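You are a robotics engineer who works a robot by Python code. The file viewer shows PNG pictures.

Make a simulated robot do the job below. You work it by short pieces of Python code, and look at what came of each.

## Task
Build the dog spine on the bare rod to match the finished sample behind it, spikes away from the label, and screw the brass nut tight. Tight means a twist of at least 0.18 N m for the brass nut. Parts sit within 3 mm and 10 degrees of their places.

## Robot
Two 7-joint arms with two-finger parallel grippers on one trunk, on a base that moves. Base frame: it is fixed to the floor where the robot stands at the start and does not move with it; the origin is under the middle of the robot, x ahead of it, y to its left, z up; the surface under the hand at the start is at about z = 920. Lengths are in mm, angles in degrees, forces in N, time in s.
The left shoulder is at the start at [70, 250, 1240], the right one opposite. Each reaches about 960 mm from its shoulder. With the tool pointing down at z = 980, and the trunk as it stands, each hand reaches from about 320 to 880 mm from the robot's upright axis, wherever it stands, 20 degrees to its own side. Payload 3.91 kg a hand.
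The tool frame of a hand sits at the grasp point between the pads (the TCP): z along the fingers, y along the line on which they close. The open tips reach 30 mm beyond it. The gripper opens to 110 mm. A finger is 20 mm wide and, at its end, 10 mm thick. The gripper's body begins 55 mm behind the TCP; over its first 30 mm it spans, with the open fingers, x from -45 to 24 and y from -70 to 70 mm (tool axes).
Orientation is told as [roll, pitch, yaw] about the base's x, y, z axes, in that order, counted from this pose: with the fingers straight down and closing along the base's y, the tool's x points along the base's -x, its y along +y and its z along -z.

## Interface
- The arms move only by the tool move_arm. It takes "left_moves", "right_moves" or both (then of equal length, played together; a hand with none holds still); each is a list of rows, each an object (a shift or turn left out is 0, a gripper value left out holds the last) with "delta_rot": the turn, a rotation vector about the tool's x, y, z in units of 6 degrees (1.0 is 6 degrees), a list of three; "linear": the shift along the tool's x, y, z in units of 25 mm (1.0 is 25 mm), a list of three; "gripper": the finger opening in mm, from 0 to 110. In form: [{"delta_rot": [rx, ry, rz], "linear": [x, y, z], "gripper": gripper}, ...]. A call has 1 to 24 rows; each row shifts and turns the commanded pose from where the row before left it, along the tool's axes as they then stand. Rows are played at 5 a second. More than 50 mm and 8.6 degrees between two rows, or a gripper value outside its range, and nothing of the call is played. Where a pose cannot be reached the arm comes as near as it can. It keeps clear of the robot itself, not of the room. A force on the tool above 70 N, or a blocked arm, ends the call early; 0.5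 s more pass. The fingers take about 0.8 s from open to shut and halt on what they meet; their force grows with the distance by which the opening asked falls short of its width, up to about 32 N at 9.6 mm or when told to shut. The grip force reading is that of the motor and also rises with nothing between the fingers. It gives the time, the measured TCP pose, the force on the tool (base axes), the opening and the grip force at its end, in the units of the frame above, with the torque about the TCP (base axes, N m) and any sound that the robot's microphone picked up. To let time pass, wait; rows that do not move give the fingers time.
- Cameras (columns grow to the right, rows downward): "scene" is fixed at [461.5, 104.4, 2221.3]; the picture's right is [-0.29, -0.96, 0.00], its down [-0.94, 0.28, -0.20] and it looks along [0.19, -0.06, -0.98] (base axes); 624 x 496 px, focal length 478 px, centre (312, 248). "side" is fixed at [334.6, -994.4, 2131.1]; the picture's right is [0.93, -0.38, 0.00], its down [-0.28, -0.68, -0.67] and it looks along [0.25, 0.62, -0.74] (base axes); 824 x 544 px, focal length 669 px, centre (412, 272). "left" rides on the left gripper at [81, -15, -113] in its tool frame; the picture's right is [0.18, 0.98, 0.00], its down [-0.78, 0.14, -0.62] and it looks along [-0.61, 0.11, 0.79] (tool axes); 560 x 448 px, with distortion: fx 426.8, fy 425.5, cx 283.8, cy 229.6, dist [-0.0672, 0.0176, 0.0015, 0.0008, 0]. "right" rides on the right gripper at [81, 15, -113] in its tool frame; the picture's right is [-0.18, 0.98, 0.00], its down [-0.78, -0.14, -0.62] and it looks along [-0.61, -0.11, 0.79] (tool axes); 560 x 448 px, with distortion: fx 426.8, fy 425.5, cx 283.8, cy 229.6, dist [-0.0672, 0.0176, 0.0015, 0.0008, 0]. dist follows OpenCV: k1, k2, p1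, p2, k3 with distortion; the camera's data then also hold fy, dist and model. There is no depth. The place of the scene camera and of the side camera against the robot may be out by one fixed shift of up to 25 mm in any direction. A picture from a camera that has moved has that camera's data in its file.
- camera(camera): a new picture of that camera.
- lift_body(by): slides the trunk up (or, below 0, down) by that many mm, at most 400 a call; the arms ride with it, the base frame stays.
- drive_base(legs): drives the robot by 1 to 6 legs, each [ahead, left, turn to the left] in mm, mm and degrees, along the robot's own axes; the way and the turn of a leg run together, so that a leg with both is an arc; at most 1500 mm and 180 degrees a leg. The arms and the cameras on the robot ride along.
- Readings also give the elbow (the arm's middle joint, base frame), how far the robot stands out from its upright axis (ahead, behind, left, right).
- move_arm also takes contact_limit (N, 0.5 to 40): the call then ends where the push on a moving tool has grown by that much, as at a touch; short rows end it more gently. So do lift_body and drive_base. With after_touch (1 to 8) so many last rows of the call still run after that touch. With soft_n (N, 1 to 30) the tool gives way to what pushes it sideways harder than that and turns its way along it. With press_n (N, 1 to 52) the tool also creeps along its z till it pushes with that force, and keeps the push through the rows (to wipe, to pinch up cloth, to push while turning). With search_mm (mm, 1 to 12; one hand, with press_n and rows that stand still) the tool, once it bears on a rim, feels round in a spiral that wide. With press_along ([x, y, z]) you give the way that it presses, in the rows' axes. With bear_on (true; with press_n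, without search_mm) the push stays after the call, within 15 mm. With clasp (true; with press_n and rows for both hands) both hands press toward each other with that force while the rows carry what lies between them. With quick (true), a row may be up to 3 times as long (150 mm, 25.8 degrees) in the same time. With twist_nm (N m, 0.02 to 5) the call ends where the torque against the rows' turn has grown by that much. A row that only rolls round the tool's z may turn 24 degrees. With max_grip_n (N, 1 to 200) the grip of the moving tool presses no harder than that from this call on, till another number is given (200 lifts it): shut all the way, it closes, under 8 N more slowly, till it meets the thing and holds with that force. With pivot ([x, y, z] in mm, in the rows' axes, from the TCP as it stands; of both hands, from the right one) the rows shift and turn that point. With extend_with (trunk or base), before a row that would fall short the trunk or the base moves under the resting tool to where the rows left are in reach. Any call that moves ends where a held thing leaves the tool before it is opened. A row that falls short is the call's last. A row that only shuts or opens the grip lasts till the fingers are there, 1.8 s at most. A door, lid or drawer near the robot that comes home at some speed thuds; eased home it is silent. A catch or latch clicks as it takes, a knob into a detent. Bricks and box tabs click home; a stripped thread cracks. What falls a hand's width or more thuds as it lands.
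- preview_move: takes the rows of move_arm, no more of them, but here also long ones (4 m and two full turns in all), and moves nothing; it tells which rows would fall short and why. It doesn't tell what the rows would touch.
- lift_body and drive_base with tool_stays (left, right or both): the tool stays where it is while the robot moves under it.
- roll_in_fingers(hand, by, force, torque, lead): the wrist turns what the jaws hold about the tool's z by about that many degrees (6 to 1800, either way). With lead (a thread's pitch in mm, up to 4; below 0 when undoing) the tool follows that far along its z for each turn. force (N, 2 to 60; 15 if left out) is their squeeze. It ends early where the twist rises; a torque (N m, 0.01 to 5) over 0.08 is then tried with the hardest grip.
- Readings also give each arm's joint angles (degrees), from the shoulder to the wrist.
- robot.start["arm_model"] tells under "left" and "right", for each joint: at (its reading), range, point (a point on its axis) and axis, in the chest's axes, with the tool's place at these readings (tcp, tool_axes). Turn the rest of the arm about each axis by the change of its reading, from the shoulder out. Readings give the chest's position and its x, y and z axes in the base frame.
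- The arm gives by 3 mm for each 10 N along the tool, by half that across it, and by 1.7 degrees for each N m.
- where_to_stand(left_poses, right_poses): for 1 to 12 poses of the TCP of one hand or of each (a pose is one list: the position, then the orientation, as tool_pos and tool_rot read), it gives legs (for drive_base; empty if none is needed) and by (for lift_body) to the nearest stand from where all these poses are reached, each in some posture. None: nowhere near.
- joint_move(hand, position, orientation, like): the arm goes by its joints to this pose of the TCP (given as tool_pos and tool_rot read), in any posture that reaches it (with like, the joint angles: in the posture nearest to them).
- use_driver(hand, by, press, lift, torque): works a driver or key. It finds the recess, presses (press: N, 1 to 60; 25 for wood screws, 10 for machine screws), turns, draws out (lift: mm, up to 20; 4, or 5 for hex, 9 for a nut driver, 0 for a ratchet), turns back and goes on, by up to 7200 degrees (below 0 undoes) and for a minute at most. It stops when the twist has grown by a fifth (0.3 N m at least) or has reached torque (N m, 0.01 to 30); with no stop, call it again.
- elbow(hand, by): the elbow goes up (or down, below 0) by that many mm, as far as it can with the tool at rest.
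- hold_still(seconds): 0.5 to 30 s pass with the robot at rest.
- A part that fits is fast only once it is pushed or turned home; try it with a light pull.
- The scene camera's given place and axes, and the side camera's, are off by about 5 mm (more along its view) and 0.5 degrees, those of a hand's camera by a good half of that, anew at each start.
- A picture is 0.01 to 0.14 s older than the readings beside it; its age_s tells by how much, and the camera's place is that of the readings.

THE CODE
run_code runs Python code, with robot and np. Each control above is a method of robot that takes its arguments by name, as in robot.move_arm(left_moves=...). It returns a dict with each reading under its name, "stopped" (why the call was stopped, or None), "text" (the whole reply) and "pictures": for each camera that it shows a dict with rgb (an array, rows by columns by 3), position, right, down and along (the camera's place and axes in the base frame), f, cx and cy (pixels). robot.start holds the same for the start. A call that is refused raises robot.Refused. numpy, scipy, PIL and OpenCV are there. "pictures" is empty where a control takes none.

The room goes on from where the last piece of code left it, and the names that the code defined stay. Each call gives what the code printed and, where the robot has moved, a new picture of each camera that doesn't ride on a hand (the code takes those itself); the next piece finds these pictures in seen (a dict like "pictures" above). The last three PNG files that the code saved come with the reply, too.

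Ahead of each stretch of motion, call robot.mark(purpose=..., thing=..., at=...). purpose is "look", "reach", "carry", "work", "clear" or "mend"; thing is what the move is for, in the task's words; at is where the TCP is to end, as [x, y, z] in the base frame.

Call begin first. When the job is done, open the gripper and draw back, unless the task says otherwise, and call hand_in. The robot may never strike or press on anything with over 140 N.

Request:
begin()

```text
The code runs in /workdir/runs/start0.
t: 0.0
left_tool_pos: [541.8, 311.6, 1202.6]
left_tool_rot: [-0.2, 0.0, 0.1]
left_ft_force: [0.0, 0.3, -0.1]
left_wrist_torque: [-0.03, 0.0, -0.02]
left_finger_gap: 110.2
left_grip_force: 0.0
left_joint angles: [86.8, 54.1, -61.6, 105.8, 95.4, -115.2, 52.4]
left_elbow: [320.1, 561.8, 1237.2]
right_tool_pos: [404.2, -126.5, 1198.1]
right_tool_rot: [0.0, 0.2, 0.1]
right_ft_force: [0.0, 0.4, 0.0]
right_wrist_torque: [0.01, 0.01, -0.03]
right_finger_gap: 110.1
right_grip_force: 0.0
right_joint angles: [92.2, 36.5, -65.1, 126.5, -72.4, 109.7, -86.6]
right_elbow: [400.8, -472.7, 1259.1]
trunk travel left (down, up): [-675.0, 265.0]
robot x, y, heading: [3.0, 1.7, 0.2]
stands out: [600.0, 290.0, 648.0, 553.0]
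chest position: [3.5, 0.1, 1238.9]
chest axes: [[1.0, 0.0, -0.0037], [0.0, 1.0, -0.0006], [0.0037, 0.0006, 1.0]]
at 0 s; pictures: scene, side
```

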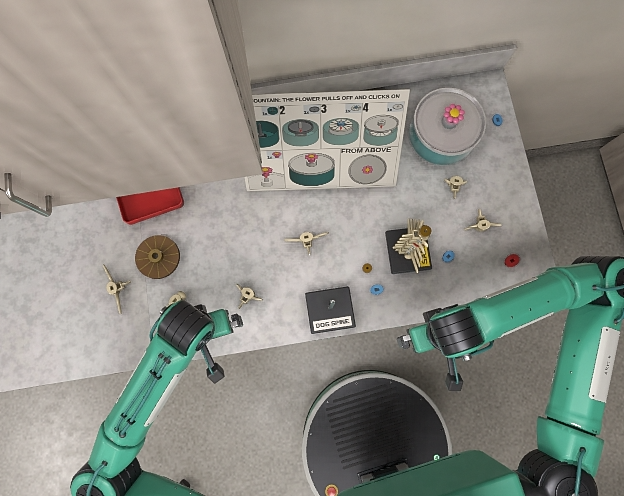

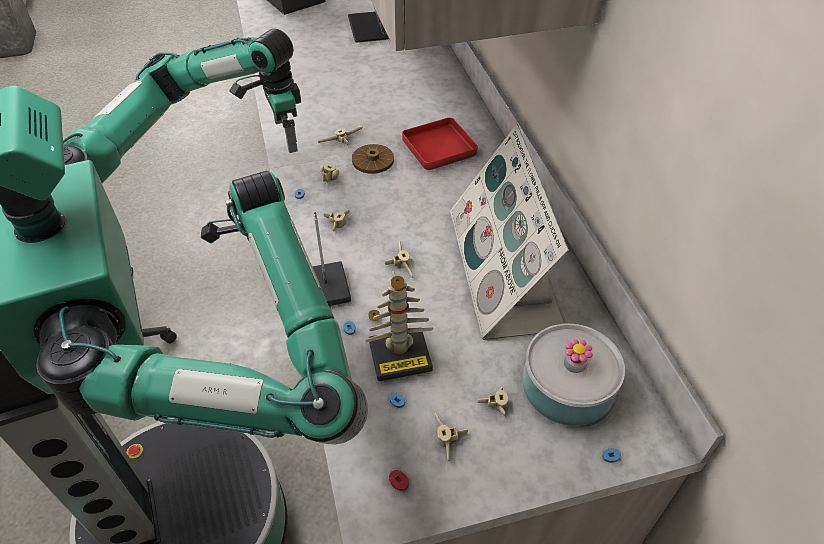

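```python
from PIL import Image
import cv2, json
print(robot.start.keys())
P=robot.start['pictures']
for k,v in P.items():
    print(k,{a:(b if a!='rgb' else b.shape) for a,b in v.items()})
print(robot.start['arm_model'])
def zoom(rgb,box,s,name):
    x0,y0,x1,y1=box
    im=cv2.resize(rgb[y0:y1,x0:x1],None,fx=s,fy=s,interpolation=cv2.INTER_CUBIC)
    Image.fromarray(im).save(name)
zoom(P['scene']['rgb'],(280,160,540,350),5,'a.png')
zoom(P['side']['rgb'],(280,190,540,500),4,'b.png')
zoom(P['side']['rgb'],(270,100,490,290),5,'c.png')
```

```text
dict_keys(['stopped', 'text', 't', 'left_tool_pos', 'left_tool_rot', 'left_ft_force', 'left_wrist_torque', 'left_finger_gap', 'left_grip_force', 'left_joint angles', 'left_elbow', 'right_tool_pos', 'right_tool_rot', 'right_ft_force', 'right_wrist_torque', 'right_finger_gap', 'right_grip_force', 'right_joint angles', 'right_elbow', 'trunk travel left (down, up)', 'robot x, y, heading', 'stands out', 'chest position', 'chest axes', 'pictures', 'arm_model'])
scene {'position': array([ 461.5,  104.4, 2221.3]), 'right': array([-0.2869, -0.958 ,  0.    ]), 'down': array([-0.9388,  0.2812, -0.199 ]), 'along': array([ 0.1906, -0.0571, -0.98  ]), 'f': 478.0, 'cx': 312.0, 'cy': 248.0, 'age_s': 0.036, 'rgb': (496, 624, 3)}
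right {'position': array([ 324.3, -110.9, 1312.6]), 'right': array([ 0.18  ,  0.9837, -0.002 ]), 'down': array([ 0.7762, -0.1408,  0.6146]), 'along': array([ 0.6043, -0.112 , -0.7889]), 'f': 426.8, 'cx': 283.8, 'cy': 229.6, 'fy': 425.5, 'dist': array([-0.0672,  0.0176,  0.0015,  0.0008,  0.    ]), 'model': 'radial', 'age_s': 0.028, 'rgb': (448, 560, 3)}
left {'position': array([ 462.5,  297.2, 1316.5]), 'right': array([-1.785e-01,  9.839e-01, -5.000e-04]), 'down': array([0.777 , 0.1413, 0.6134]), 'along': array([ 0.6036,  0.1091, -0.7897]), 'f': 426.8, 'cx': 283.8, 'cy': 229.6, 'fy': 425.5, 'dist': array([-0.0672,  0.0176,  0.0015,  0.0008,  0.    ]), 'model': 'radial', 'age_s': 0.04, 'rgb': (448, 560, 3)}
side {'position': array([ 334.6, -994.4, 2131.1]), 'right': array([ 0.9257, -0.3783,  0.    ]), 'down': array([-0.2797, -0.6843, -0.6734]), 'along': array([ 0.2548,  0.6234, -0.7392]), 'f': 669.4, 'cx': 412.0, 'cy': 272.0, 'age_s': 0.047, 'rgb': (544, 824, 3)}
{'left': {'at': [86.81, 54.11, -61.59, 105.82, 95.44, -115.22, 52.44], 'range': [[-66.0, 170.0], [-23.0, 147.0], [-147.0, 147.0], [2.0, 144.0], [-164.0, 164.0], [-115.0, 115.0], [-172.0, 172.0]], 'point': [[65.4, 173.7, 0.7], [65.4, 249.3, 0.7], [135.6, 346.5, -2.9], [314.3, 563.0, -2.5], [394.5, 490.9, 50.2], [532.6, 310.4, 158.2], [532.9, 310.4, 103.2]], 'axis': [[0.0, -1.0, -0.0006], [0.0519, -0.0006, 0.9987], [-0.5855, -0.8101, 0.03], [0.3393, -0.2784, -0.8985], [-0.5487, 0.7173, -0.4295], [-0.7928, -0.6095, -0.0049], [-0.0062, -0.0001, 1.0]], 'slides': [False, False, False, False, False, False, False], 'tcp': [533.8, 310.4, -31.8], 'tool_axes': [[-1.0, 0.0001, -0.0062], [0.0001, 1.0, 0.0001], [0.0062, 0.0001, -1.0]]}, 'right': {'at': [92.17, 36.51, -65.1, 126.5, -72.43, 109.67, -86.6], 'range': [[-66.0, 170.0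], [-23.0, 147.0], [-147.0, 147.0], [2.0, 144.0], [-164.0, 164.0], [-115.0, 115.0], [-172.0, 172.0]], 'point': [[65.4, -175.1, 0.5], [65.4, -250.7, 0.4], [161.7, -322.1, 4.4], [397.0, -474.1, 22.5], [409.2, -363.8, 68.2], [394.6, -127.3, 153.0], [394.9, -127.3, 98.0]], 'axis': [[0.0, -1.0, -0.0006], [0.0416, 0.0006, -0.9991], [0.803, -0.595, 0.0331], [-0.288, -0.339, 0.8956], [-0.0583, 0.9397, 0.3369], [-0.9982, -0.0596, -0.0065], [0.0064, 0.0007, -1.0]], 'slides': [False, False, False, False, False, False, False], 'tcp': [395.8, -127.2, -37.0], 'tool_axes': [[-1.0, -0.0003, -0.0064], [-0.0003, 1.0, 0.0007], [0.0064, 0.0007, -1.0]]}}
at 0 s; pictures: a.png, b.png, c.png
```

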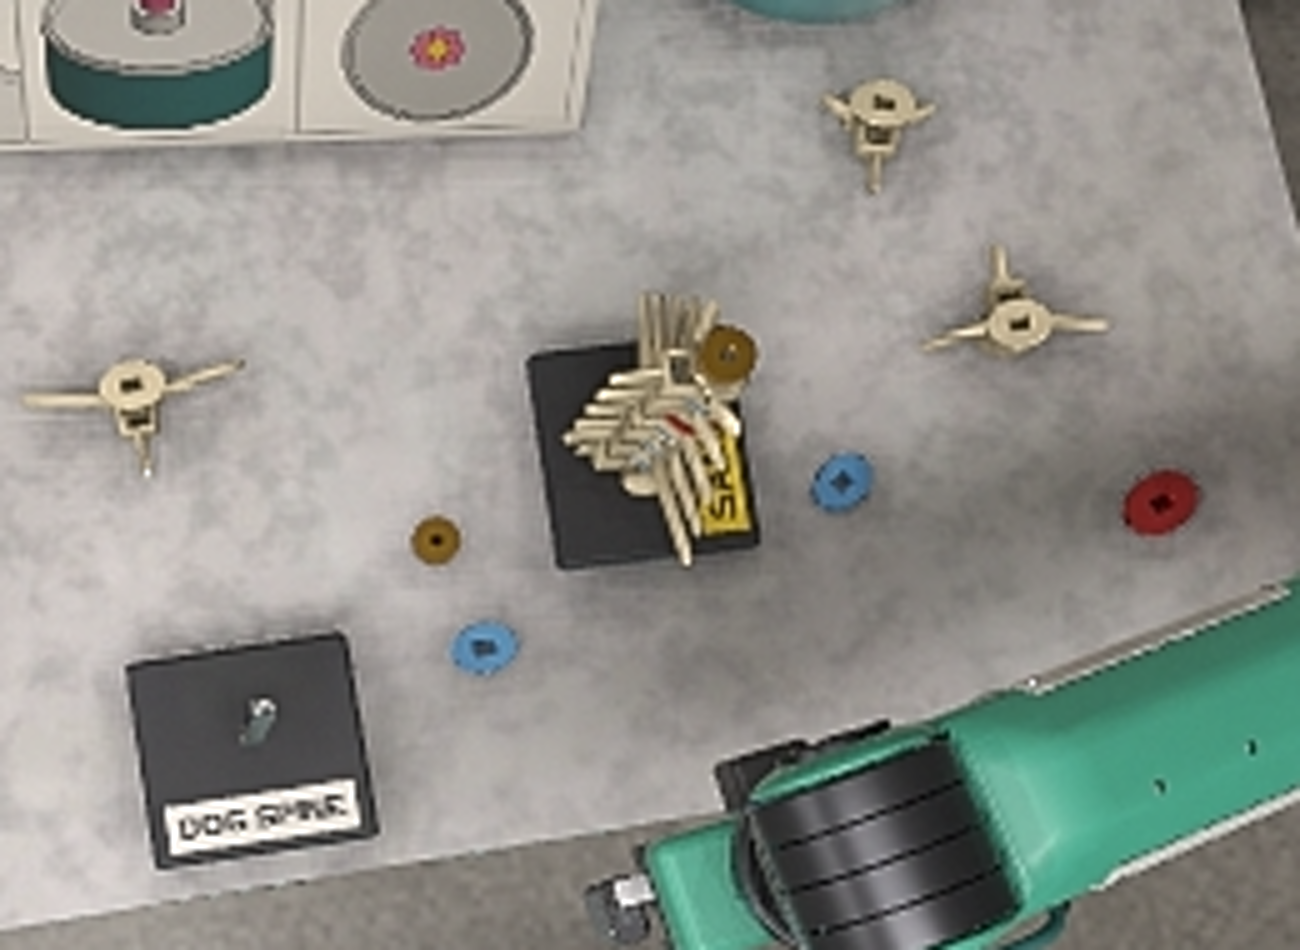

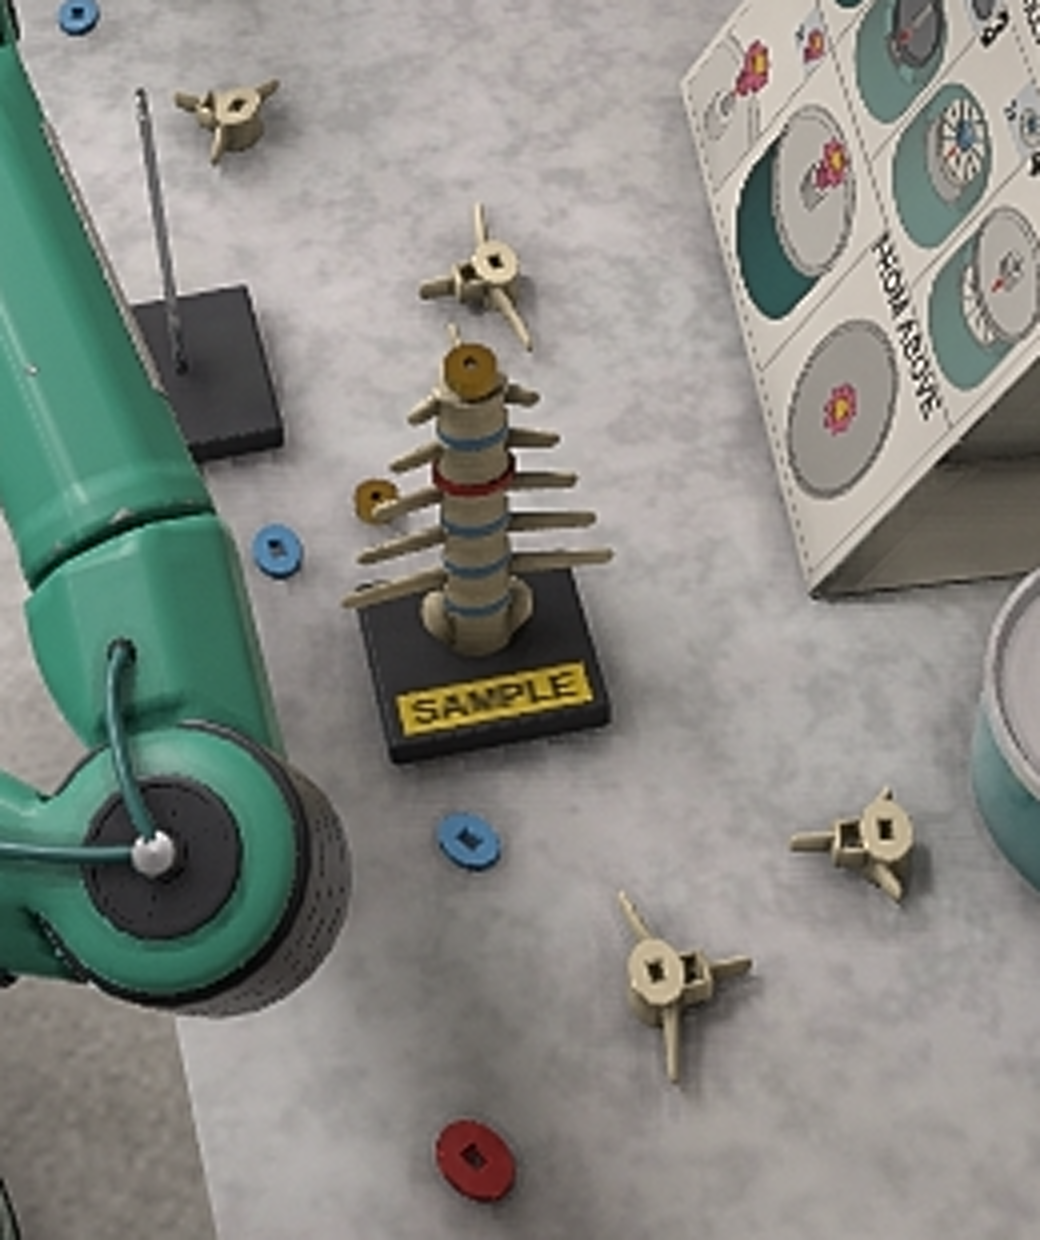

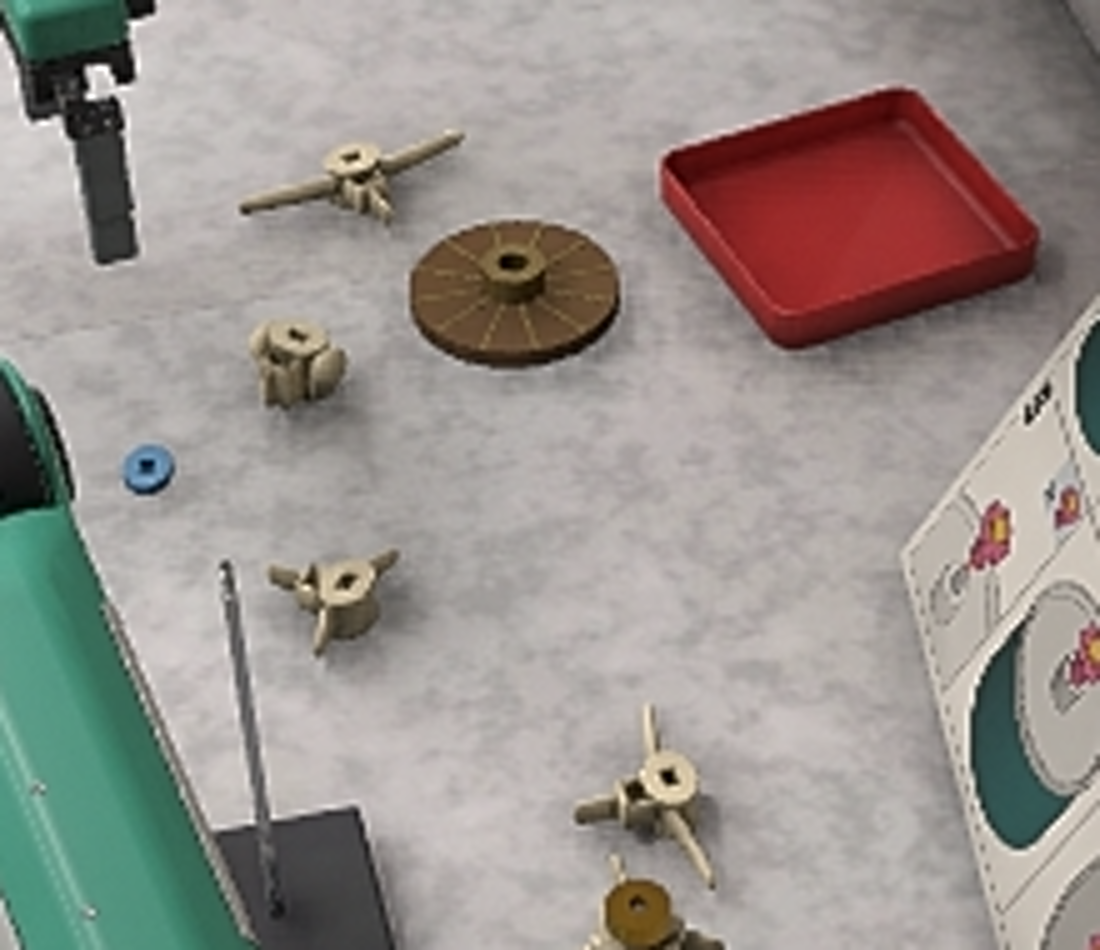

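```python
zoom(P['left']['rgb'],(0,0,560,448),2,'a.png')
zoom(P['right']['rgb'],(0,0,560,448),2,'b.png')
zoom(P['side']['rgb'],(355,260,445,385),10,'c.png')
```

```text
at 0 s; pictures: a.png, b.png, c.png
```

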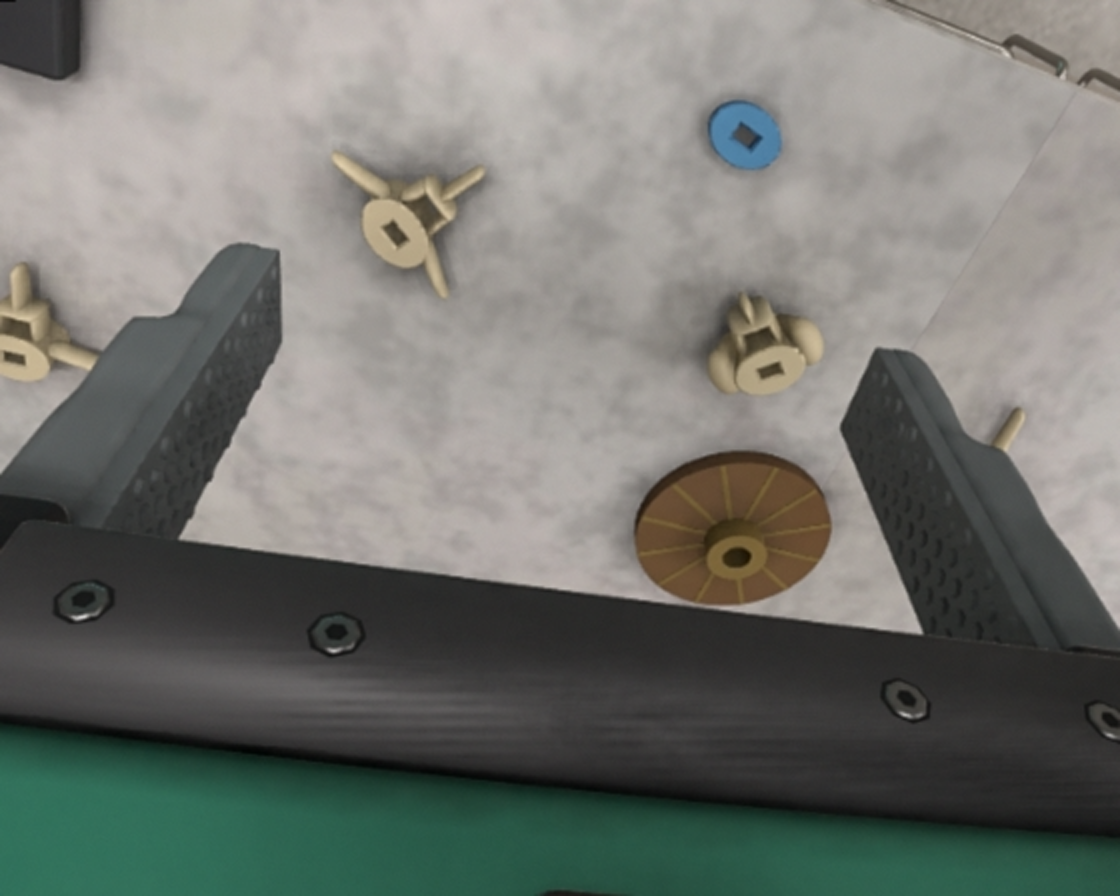

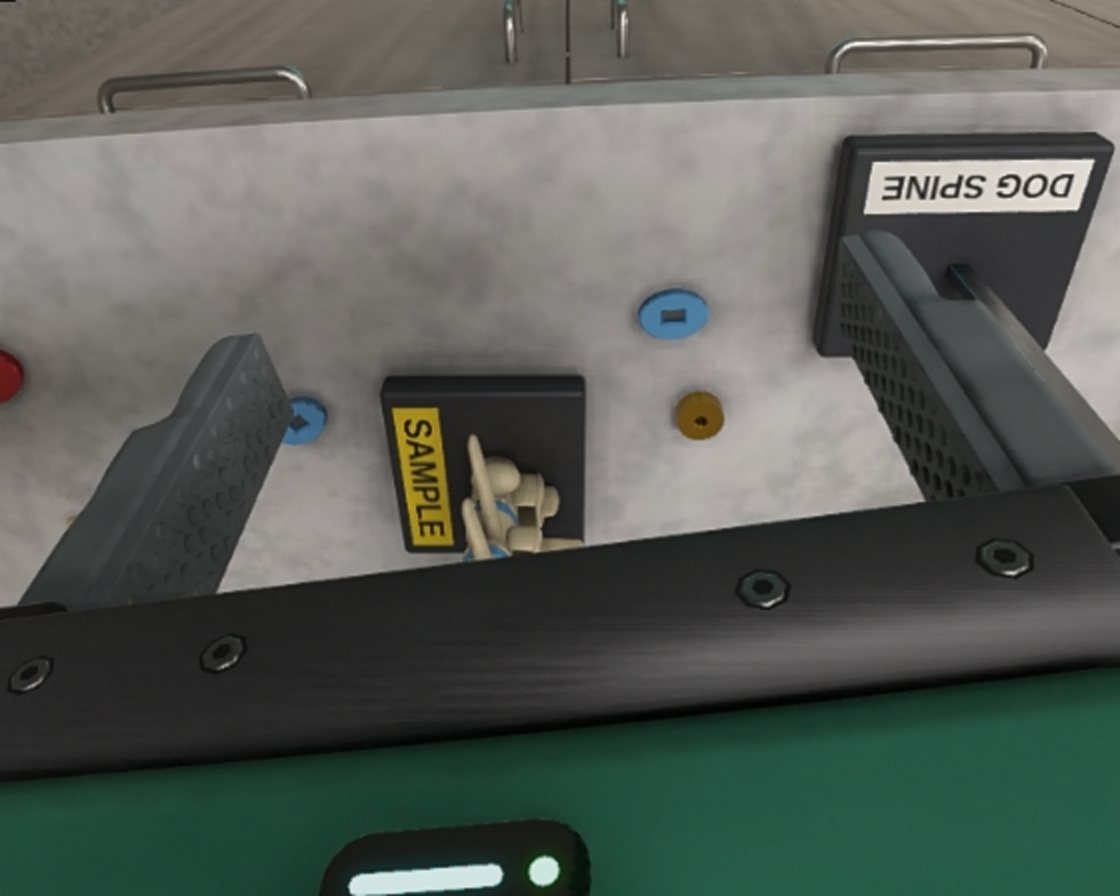

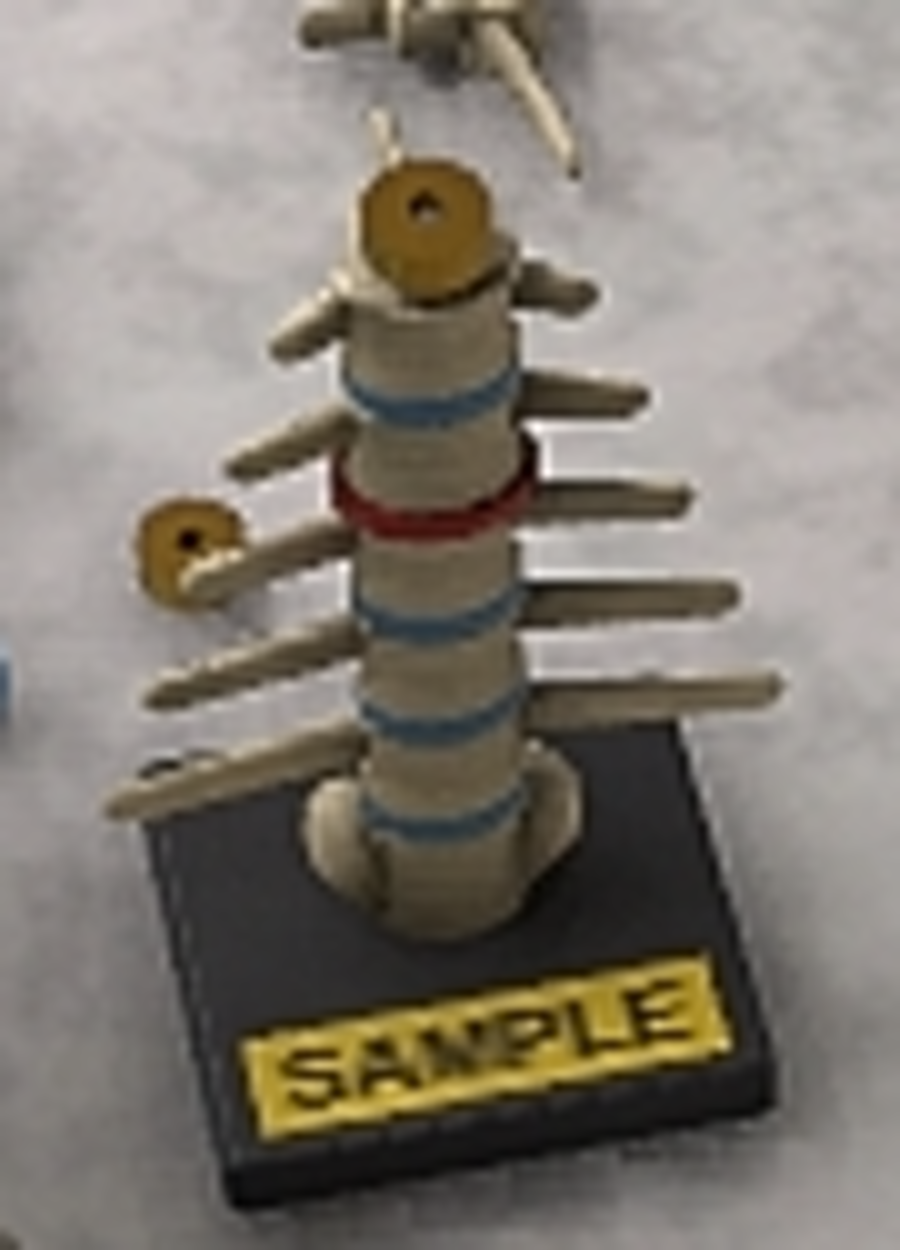

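```python
from scipy.spatial.transform import Rotation as Rot
from scipy.optimize import least_squares
np.set_printoptions(precision=2,suppress=True,linewidth=160)
def camR(c):
    M=np.array([c['right'],c['down'],c['along']],float)
    U,_,Vt=np.linalg.svd(M); return U@Vt
def Kof(c): return np.array([[c['f'],0,c['cx']],[0,c.get('fy',c['f']),c['cy']],[0,0,1.]])
def ray(c,uv):
    uv=np.array(uv,float).reshape(-1,1,2)
    n=cv2.undistortPoints(uv,Kof(c),np.array(c.get('dist',np.zeros(5)),float)).reshape(-1,2)
    d=np.c_[n,np.ones(len(n))]@camR(c)
    return d/np.linalg.norm(d,axis=1,keepdims=True)
def onz(c,uv,z):
    d=ray(c,uv); p=np.array(c['position'],float)
    r=p+d*((z-p[2])/d[:,2:3])
    return r[0] if np.ndim(uv)==1 else r
def proj(c,X):
    X1=np.array(X,float).reshape(-1,3)
    q=(X1-c['position'])@camR(c).T
    x=q[:,0]/q[:,2]; y=q[:,1]/q[:,2]
    k1,k2,p1,p2,k3=c.get('dist',np.zeros(5))
    r2=x*x+y*y; f=1+k1*r2+k2*r2*r2+k3*r2**3
    xd=x*f+2*p1*x*y+p2*(r2+2*x*x); yd=y*f+p1*(r2+2*y*y)+2*p2*x*y
    r=np.c_[c['f']*xd+c['cx'],c.get('fy',c['f'])*yd+c['cy']]
    return r[0] if np.ndim(X)==1 else r
def tri(obs):
    A=np.zeros((3,3));b=np.zeros(3)
    for c,uv in obs:
        d=ray(c,uv)[0]; M=np.eye(3)-np.outer(d,d); A+=M; b+=M@c['position']
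    X=np.linalg.solve(A,b)
    return X,[float(np.linalg.norm(proj(c,X)-uv)) for c,uv in obs]
def grid(rgb,box,s,name=None,step=10,marks=()):
    x0,y0,x1,y1=box
    im=cv2.resize(rgb[y0:y1,x0:x1],None,fx=s,fy=s,interpolation=cv2.INTER_CUBIC).copy()
    for x in range((x0//step+1)*step,x1,step):
        X=int((x-x0+.5)*s); cv2.line(im,(X,0),(X,8),(255,255,0),1); cv2.putText(im,str(x),(X-12,20),0,.38,(255,255,0),1)
    for y in range((y0//step+1)*step,y1,step):
        Y=int((y-y0+.5)*s); cv2.line(im,(0,Y),(8,Y),(255,255,0),1); cv2.putText(im,str(y),(10,Y+4),0,.38,(255,255,0),1)
    for m in marks:
        m=np.array(m).reshape(-1,2)
        pts=((m-[x0,y0]+.5)*s)
        if len(pts)==1: cv2.drawMarker(im,tuple(int(v) for v in pts[0]),(255,0,255),0,10,1)
        else: cv2.polylines(im,[np.round(pts*16).astype(np.int32)],False,(255,0,255),1,cv2.LINE_AA,4)
    if name: Image.fromarray(im).save(name)
    return im
grid(P['scene']['rgb'],(90,210,400,350),4,'a.png',20)
grid(P['side']['rgb'],(190,20,330,170),7,'b.png')
grid(P['side']['rgb'],(290,200,400,340),8,'c.png')
```

```text
at 0 s; pictures: a.png, b.png, c.png
```

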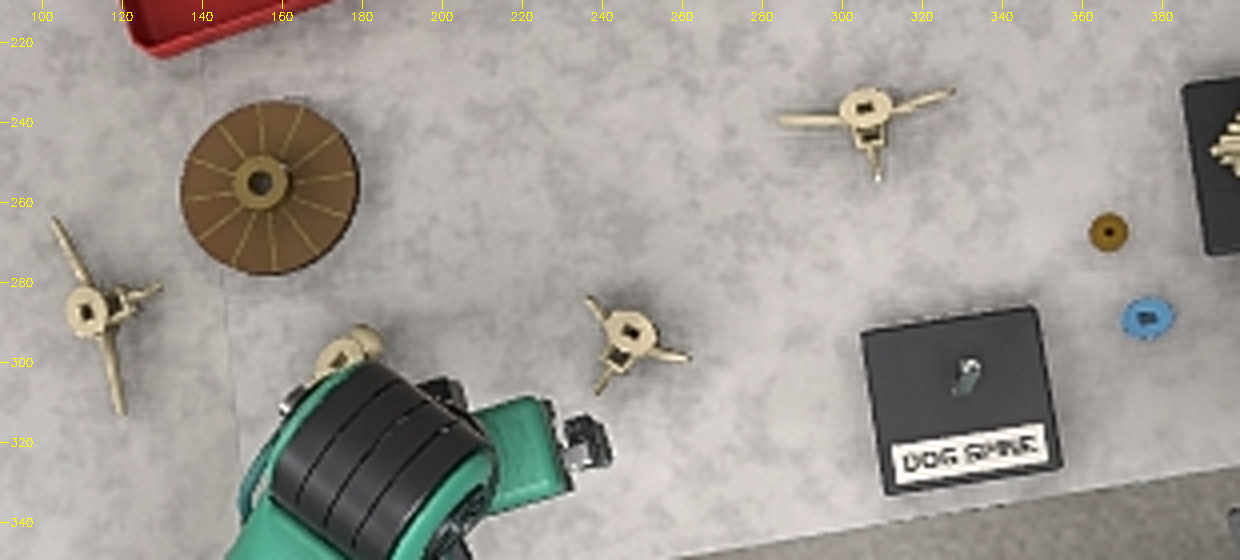

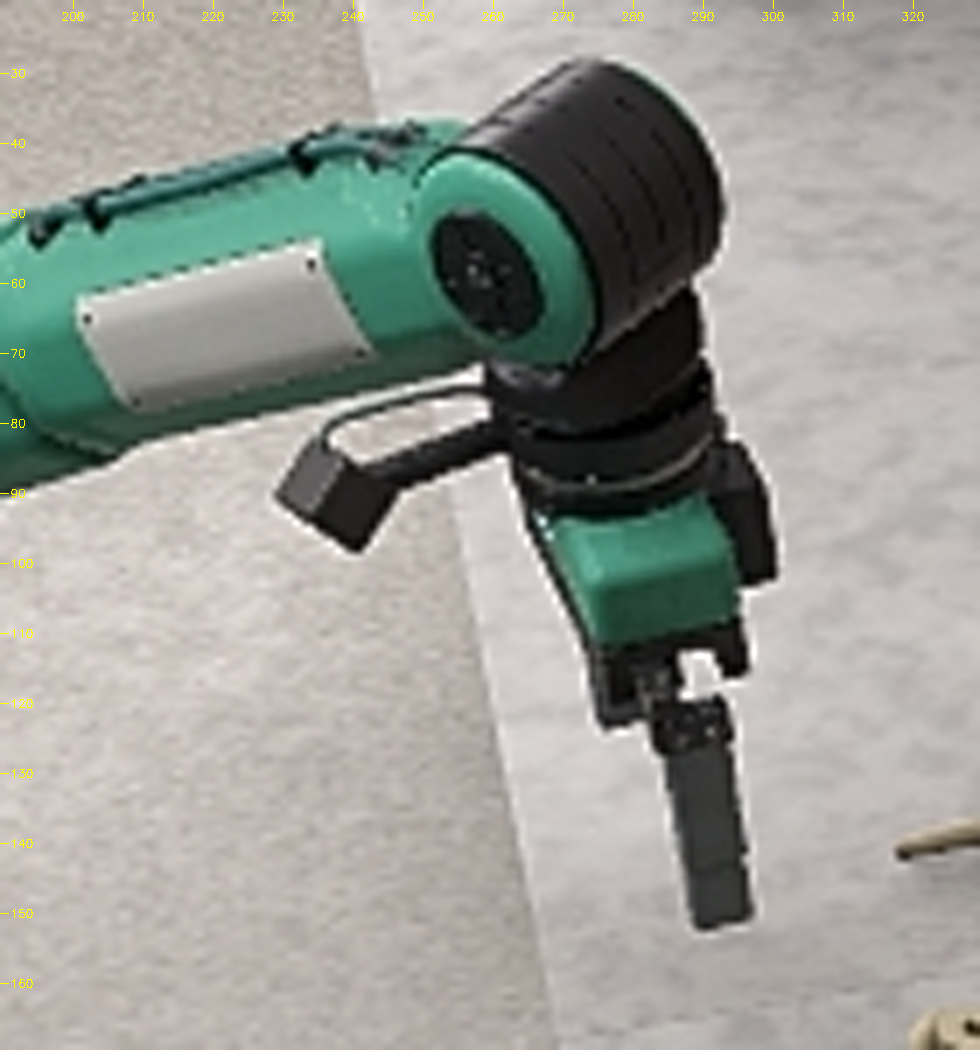

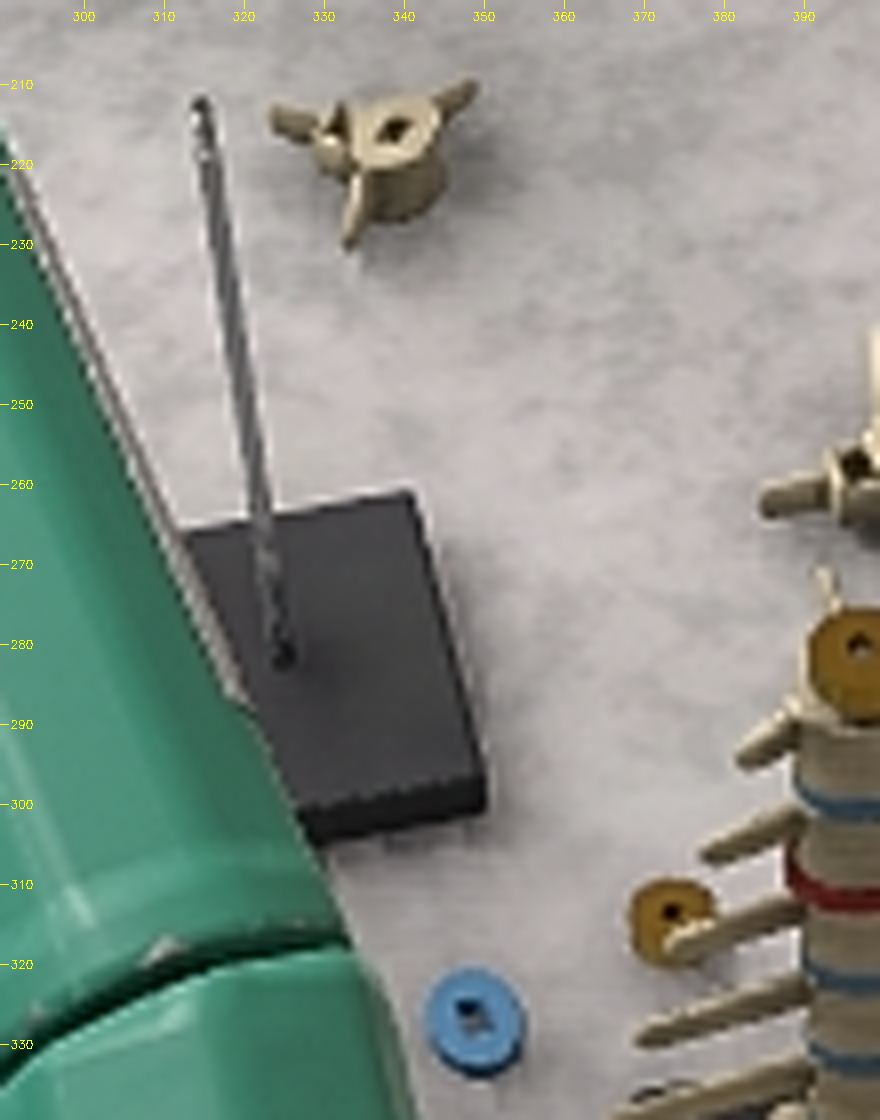

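```python
OB={
'V2':{'scene':(305.7,236.5),'side':(403,254.7),'left':(6.5,178.5)},
'nut':{'scene':(366.7,267.5),'side':(373.5,313.7),'right':(349.5,210)},
'Bnear':{'scene':(376.5,289.1),'side':(348.7,326.5),'right':(336.5,157.5)},
'Bright':{'scene':(447.9,255.9),'side':(396.8,399),'right':(148.5,210.5)},
'red':{'scene':(511.7,259.9),'side':(398.2,478.7)},
'V3':{'scene':(483.3,224.1),'side':(443.2,432.2)},
'V5':{'scene':(456.1,179.9),'side':(500.8,396.5)},
'snut':{'scene':(425.1,230.1),'side':(397,280.3)},
'Bfar':{'scene':(497,119.5),'side':(611,454.5)},
'V1':{'scene':(111.3,287.8),'side':(339.7,130.7)},
'hub':{'scene':(154.8,255.0),'side':(372.1,151.9),'left':(367.5,278)},
'V4':{'scene':(247.5,292.5),'side':(338.7,215.7),'left':(197,116.5)},
'rodtop':{'scene':(332,300.8),'side':(314.3,212.0)},
'rodbot':{'scene':(329.7,306.5),'side':(324.8,281.5)},
'sac':{'side':(328.5,166.5),'left':(384.5,185)},
'Bleft':{'side':(298.9,192.7),'left':(372.5,67.5)},
}
for k,o in OB.items():
    X,e=tri([(P[c],np.array(uv)) for c,uv in o.items()]); print(k,X,np.round(e,1))
names=list(OB); cams=['scene','side','left','right']
def adj(c,dp,dr):
    c=dict(c); R=camR(c)@Rot.from_rotvec(np.radians(dr)).as_matrix().T
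    c['position']=np.array(c['position'])+dp; c['right'],c['down'],c['along']=R; return c
def unpack(x):
    C={}
    for i,n in enumerate(cams):
        dp=x[3+6*i:6+6*i]+(x[:3] if i<2 else 0); C[n]=adj(P[n],dp,x[6+6*i:9+6*i])
    return C,x[27:].reshape(-1,3)
def res(x):
    C,X=unpack(x); r=[x[:3]/14]
    for i in range(4):
        r+= [x[3+6*i:6+6*i]/(4 if i<2 else 2), x[6+6*i:9+6*i]/(.35 if i<2 else .2)]
    for j,n in enumerate(names):
        for c,uv in OB[n].items(): r.append((proj(C[c],X[j])-uv)/.4)
    I=names.index
    zs=X[[I(k) for k in ['Bnear','Bright','Bfar','Bleft','red']],2]; r.append((zs-zs.mean())/.5)
    zs=X[[I(k) for k in ['V1','V2','V3','V4','V5']],2]; r.append((zs-zs.mean())/1.)
    r.append((X[I('rodtop'),:2]-X[I('rodbot'),:2])/.5)
    return np.concatenate(r)
x0=np.r_[np.zeros(27),np.concatenate([tri([(P[c],np.array(uv)) for c,uv in OB[n].items()])[0] for n in names])]
s=least_squares(res,x0); C0,X=unpack(s.x); print(s.cost,s.x[:3]); print(s.x[3:27].reshape(4,6))
W0=dict(zip(names,X))
for n in names: print(n,W0[n])
```

```text
V2 [738.36  48.84 952.43] [ 4.5  3.7 11.3]
nut [609.15 -89.66 943.96] [ 3.5  4.2 11.9]
Bnear [545.97 -97.6  939.27] [ 3.5  3.8 13.2]
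Bright [ 577.4  -311.06  935.31] [ 4.   4.8 12.7]
red [ 521.09 -473.72  956.33] [0.5 0.7]
V3 [ 632.75 -427.36  975.84] [0.6 0.9]
V5 [ 770.64 -399.48  977.84] [0.6 0.8]
snut [ 627.38 -207.93 1188.01] [0.8 1. ]
Bfar [ 912.99 -581.89  957.48] [0.5 0.7]
V1 [748.84 563.06 981.4 ] [0.9 0.8]
hub [803.86 452.21 957.51] [ 4.8  2.9 10.1]
V4 [635.71 240.13 955.89] [ 4.8  2.6 12.8]
rodtop [ 537.58   36.22 1185.5 ] [0.6 0.7]
rodbot [539.43  32.38 971.19] [1.2 1.4]
sac [666.92 435.02 964.  ] [2.2 6.1]
Bleft [566.76 394.61 937.11] [2.2 7. ]
13.047973608471974 [-9.96 -3.96 -4.11]
[[ 0.42  2.94  1.77  0.62  0.14 -0.03]
 [-1.24 -3.26 -2.1  -0.07  0.22 -0.27]
 [-0.08 -2.13 -1.07 -0.15  0.02 -0.05]
 [ 0.29  2.22  1.15  0.04 -0.07  0.23]]
V2 [731.6   49.89 943.6 ]
nut [604.11 -85.55 931.29]
Bnear [541.5  -92.72 922.69]
Bright [ 571.57 -308.98  922.41]
red [ 510.55 -471.91  922.61]
V3 [ 624.41 -425.4   943.46]
V5 [ 765.6  -397.38  943.79]
snut [ 619.75 -203.74 1162.79]
Bfar [ 910.43 -583.85  922.36]
V1 [748.2  590.24 943.54]
hub [801.39 458.07 943.62]
V4 [630.51 242.93 943.57]
rodtop [ 529.54   44.31 1161.03]
rodbot [529.87  44.06 939.21]
sac [664.92 432.19 953.87]
Bleft [564.11 393.93 922.47]
at 0 s; pictures: none, as the robot has not moved
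```

```python
S=C0['scene'];D=C0['side'];L0=C0['left'];R0=C0['right']
def z5(x,y): return np.array([280+x/5-.5,160+y/5-.5])
def z4(x,y): return np.array([90+x/4-.5,210+y/4-.5])
def s4(x,y): return np.array([280+x/4-.5,190+y/4-.5])
def s5(x,y): return np.array([270+x/5-.5,100+y/5-.5])
def s10(x,y): return np.array([355+x/10-.5,260+y/10-.5])
def h2(x,y): return np.array([x/2-.5,y/2-.5])
tips={
'V1':[[(S,z4(54,218)),(D,s5(463,135))],[(S,z4(122,413)),(D,s5(242,208))],[(S,z4(161,287)),(D,s5(388,212))]],
'V2':[[(S,z5(24,400)),(D,s4(479,204))],[(S,z5(243,364)),(D,s4(529,347))],[(S,z5(147,473)),(D,s4(421,291))]],
'V3':[[(S,z5(924,346)),(D,s4(622,893))],[(S,z5(1108,325)),(D,s4(674,1080))],[(S,z5(998,247)),(D,s4(750,964))]],
'V4':[[(S,z4(588,297)),(D,s5(397,554)),(L0,h2(445,294))],[(S,z4(690,358)),(D,s5(319,652)),(L0,h2(334,156))],[(S,z4(599,392)),(D,s5(270,573)),(L0,h2(484,171))]],
'V5':[[(S,z5(826,98)),(D,s4(888,790))],[(S,z5(934,106)),(D,s4(899,901))],[(S,z5(874,190)),(D,s4(792,843))]]}
HEAD={}
for k,t in tips.items():
    T=[tri(o)[0] for o in t]; w=T[1]-T[0]; sp=T[2]-W0[k]
    n=np.array([w[1],-w[0]]); n*=np.sign(n@sp[:2]); n/=np.linalg.norm(n)
    HEAD[k]=np.degrees(np.arctan2(n[1],n[0]))
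    print(k,'span',np.linalg.norm(w).round(1),'head',HEAD[k].round(1),np.degrees(np.arctan2(sp[1],sp[0])).round(1),[np.array([(x-W0[k])[:2]@n,(x-W0[k])[:2]@[-n[1],n[0]],(x-W0[k])[2]]) for x in T])
# stand
cs=[onz(S,z5(*p),937) for p in [(127,665),(345,632),(378,832),(159,867)]]
print(np.array(cs)); 
for i in range(4):
    d=cs[(i+1)%4]-cs[i]; print(np.linalg.norm(d),np.degrees(np.arctan2(d[1],d[0])))
for p in [(866,162),(1094,158),(1079,209),(864,214)]: print(onz(R0,h2(*p),937))
# sample heights along its axis
for z in range(930,1171,10): print(z,(proj(D,[619.75,-203.74-14,z])-[355,260]+.5)*10)
grid(P['left']['rgb'],(150,40,430,210),4,'a.png',20)
grid(P['right']['rgb'],(180,130,370,290),6,'b.png',20)
grid(P['scene']['rgb'],(380,165,530,285),8,'c.png',20)
```

```text
V1 span 144.4 head -83.6 -83.6 [array([ -5.56,  75.33, -14.93]), array([ -5.56, -69.08, -16.11]), array([48.7 ,  0.02, -8.92])]
V2 span 122.5 head 172.6 173.5 [array([ -4.84, -59.57, -10.37]), array([ -4.84,  62.91, -12.55]), array([ 46.68,   0.69, -13.2 ])]
V3 span 103.2 head -9.9 -11.0 [array([-4.07, 50.66, -9.6 ]), array([ -4.07, -52.56, -11.23]), array([ 47.8 ,  -0.91, -11.58])]
V4 span 82.5 head 132.6 131.8 [array([ -5.26, -41.52, -14.39]), array([ -5.26,  40.94, -13.24]), array([ 46.85,  -0.65, -13.87])]
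V5 span 62.2 head 159.0 158.5 [array([ -4.95, -28.91, -10.42]), array([ -4.95,  33.13, -14.99]), array([ 46.91,  -0.36, -12.75])]
[[586.68  95.71 937.  ]
 [569.89 -21.66 937.  ]
 [463.56  -6.33 937.  ]
 [479.42 109.93 937.  ]]
118.56233238760883 -98.1424967501532
107.43076720590909 171.79779515952782
117.33436658213695 82.2286986735429
108.19664513096099 -7.550195592264432
[470.84  -0.78 937.  ]
[485.1  101.68 937.  ]
[509.    98.98 937.  ]
[495.47  -1.11 937.  ]
930 [470.89 965.33]
940 [470.21 938.45]
950 [469.52 911.29]
960 [468.83 883.85]
970 [468.12 856.12]
980 [467.41 828.1 ]
990 [466.7  799.78]
1000 [465.97 771.16]
1010 [465.24 742.24]
1020 [464.5  713.01]
1030 [463.75 683.46]
1040 [462.99 653.59]
1050 [462.23 623.4 ]
1060 [461.46 592.87]
1070 [460.67 562.01]
1080 [459.88 530.81]
1090 [459.08 499.26]
1100 [458.28 467.35]
1110 [457.46 435.09]
1120 [456.63 402.46]
1130 [455.8  369.45]
1140 [454.95 336.07]
1150 [454.09 302.31]
1160 [453.23 268.15]
1170 [452.35 233.59]
at 0 s; pictures: a.png, b.png, c.png
```

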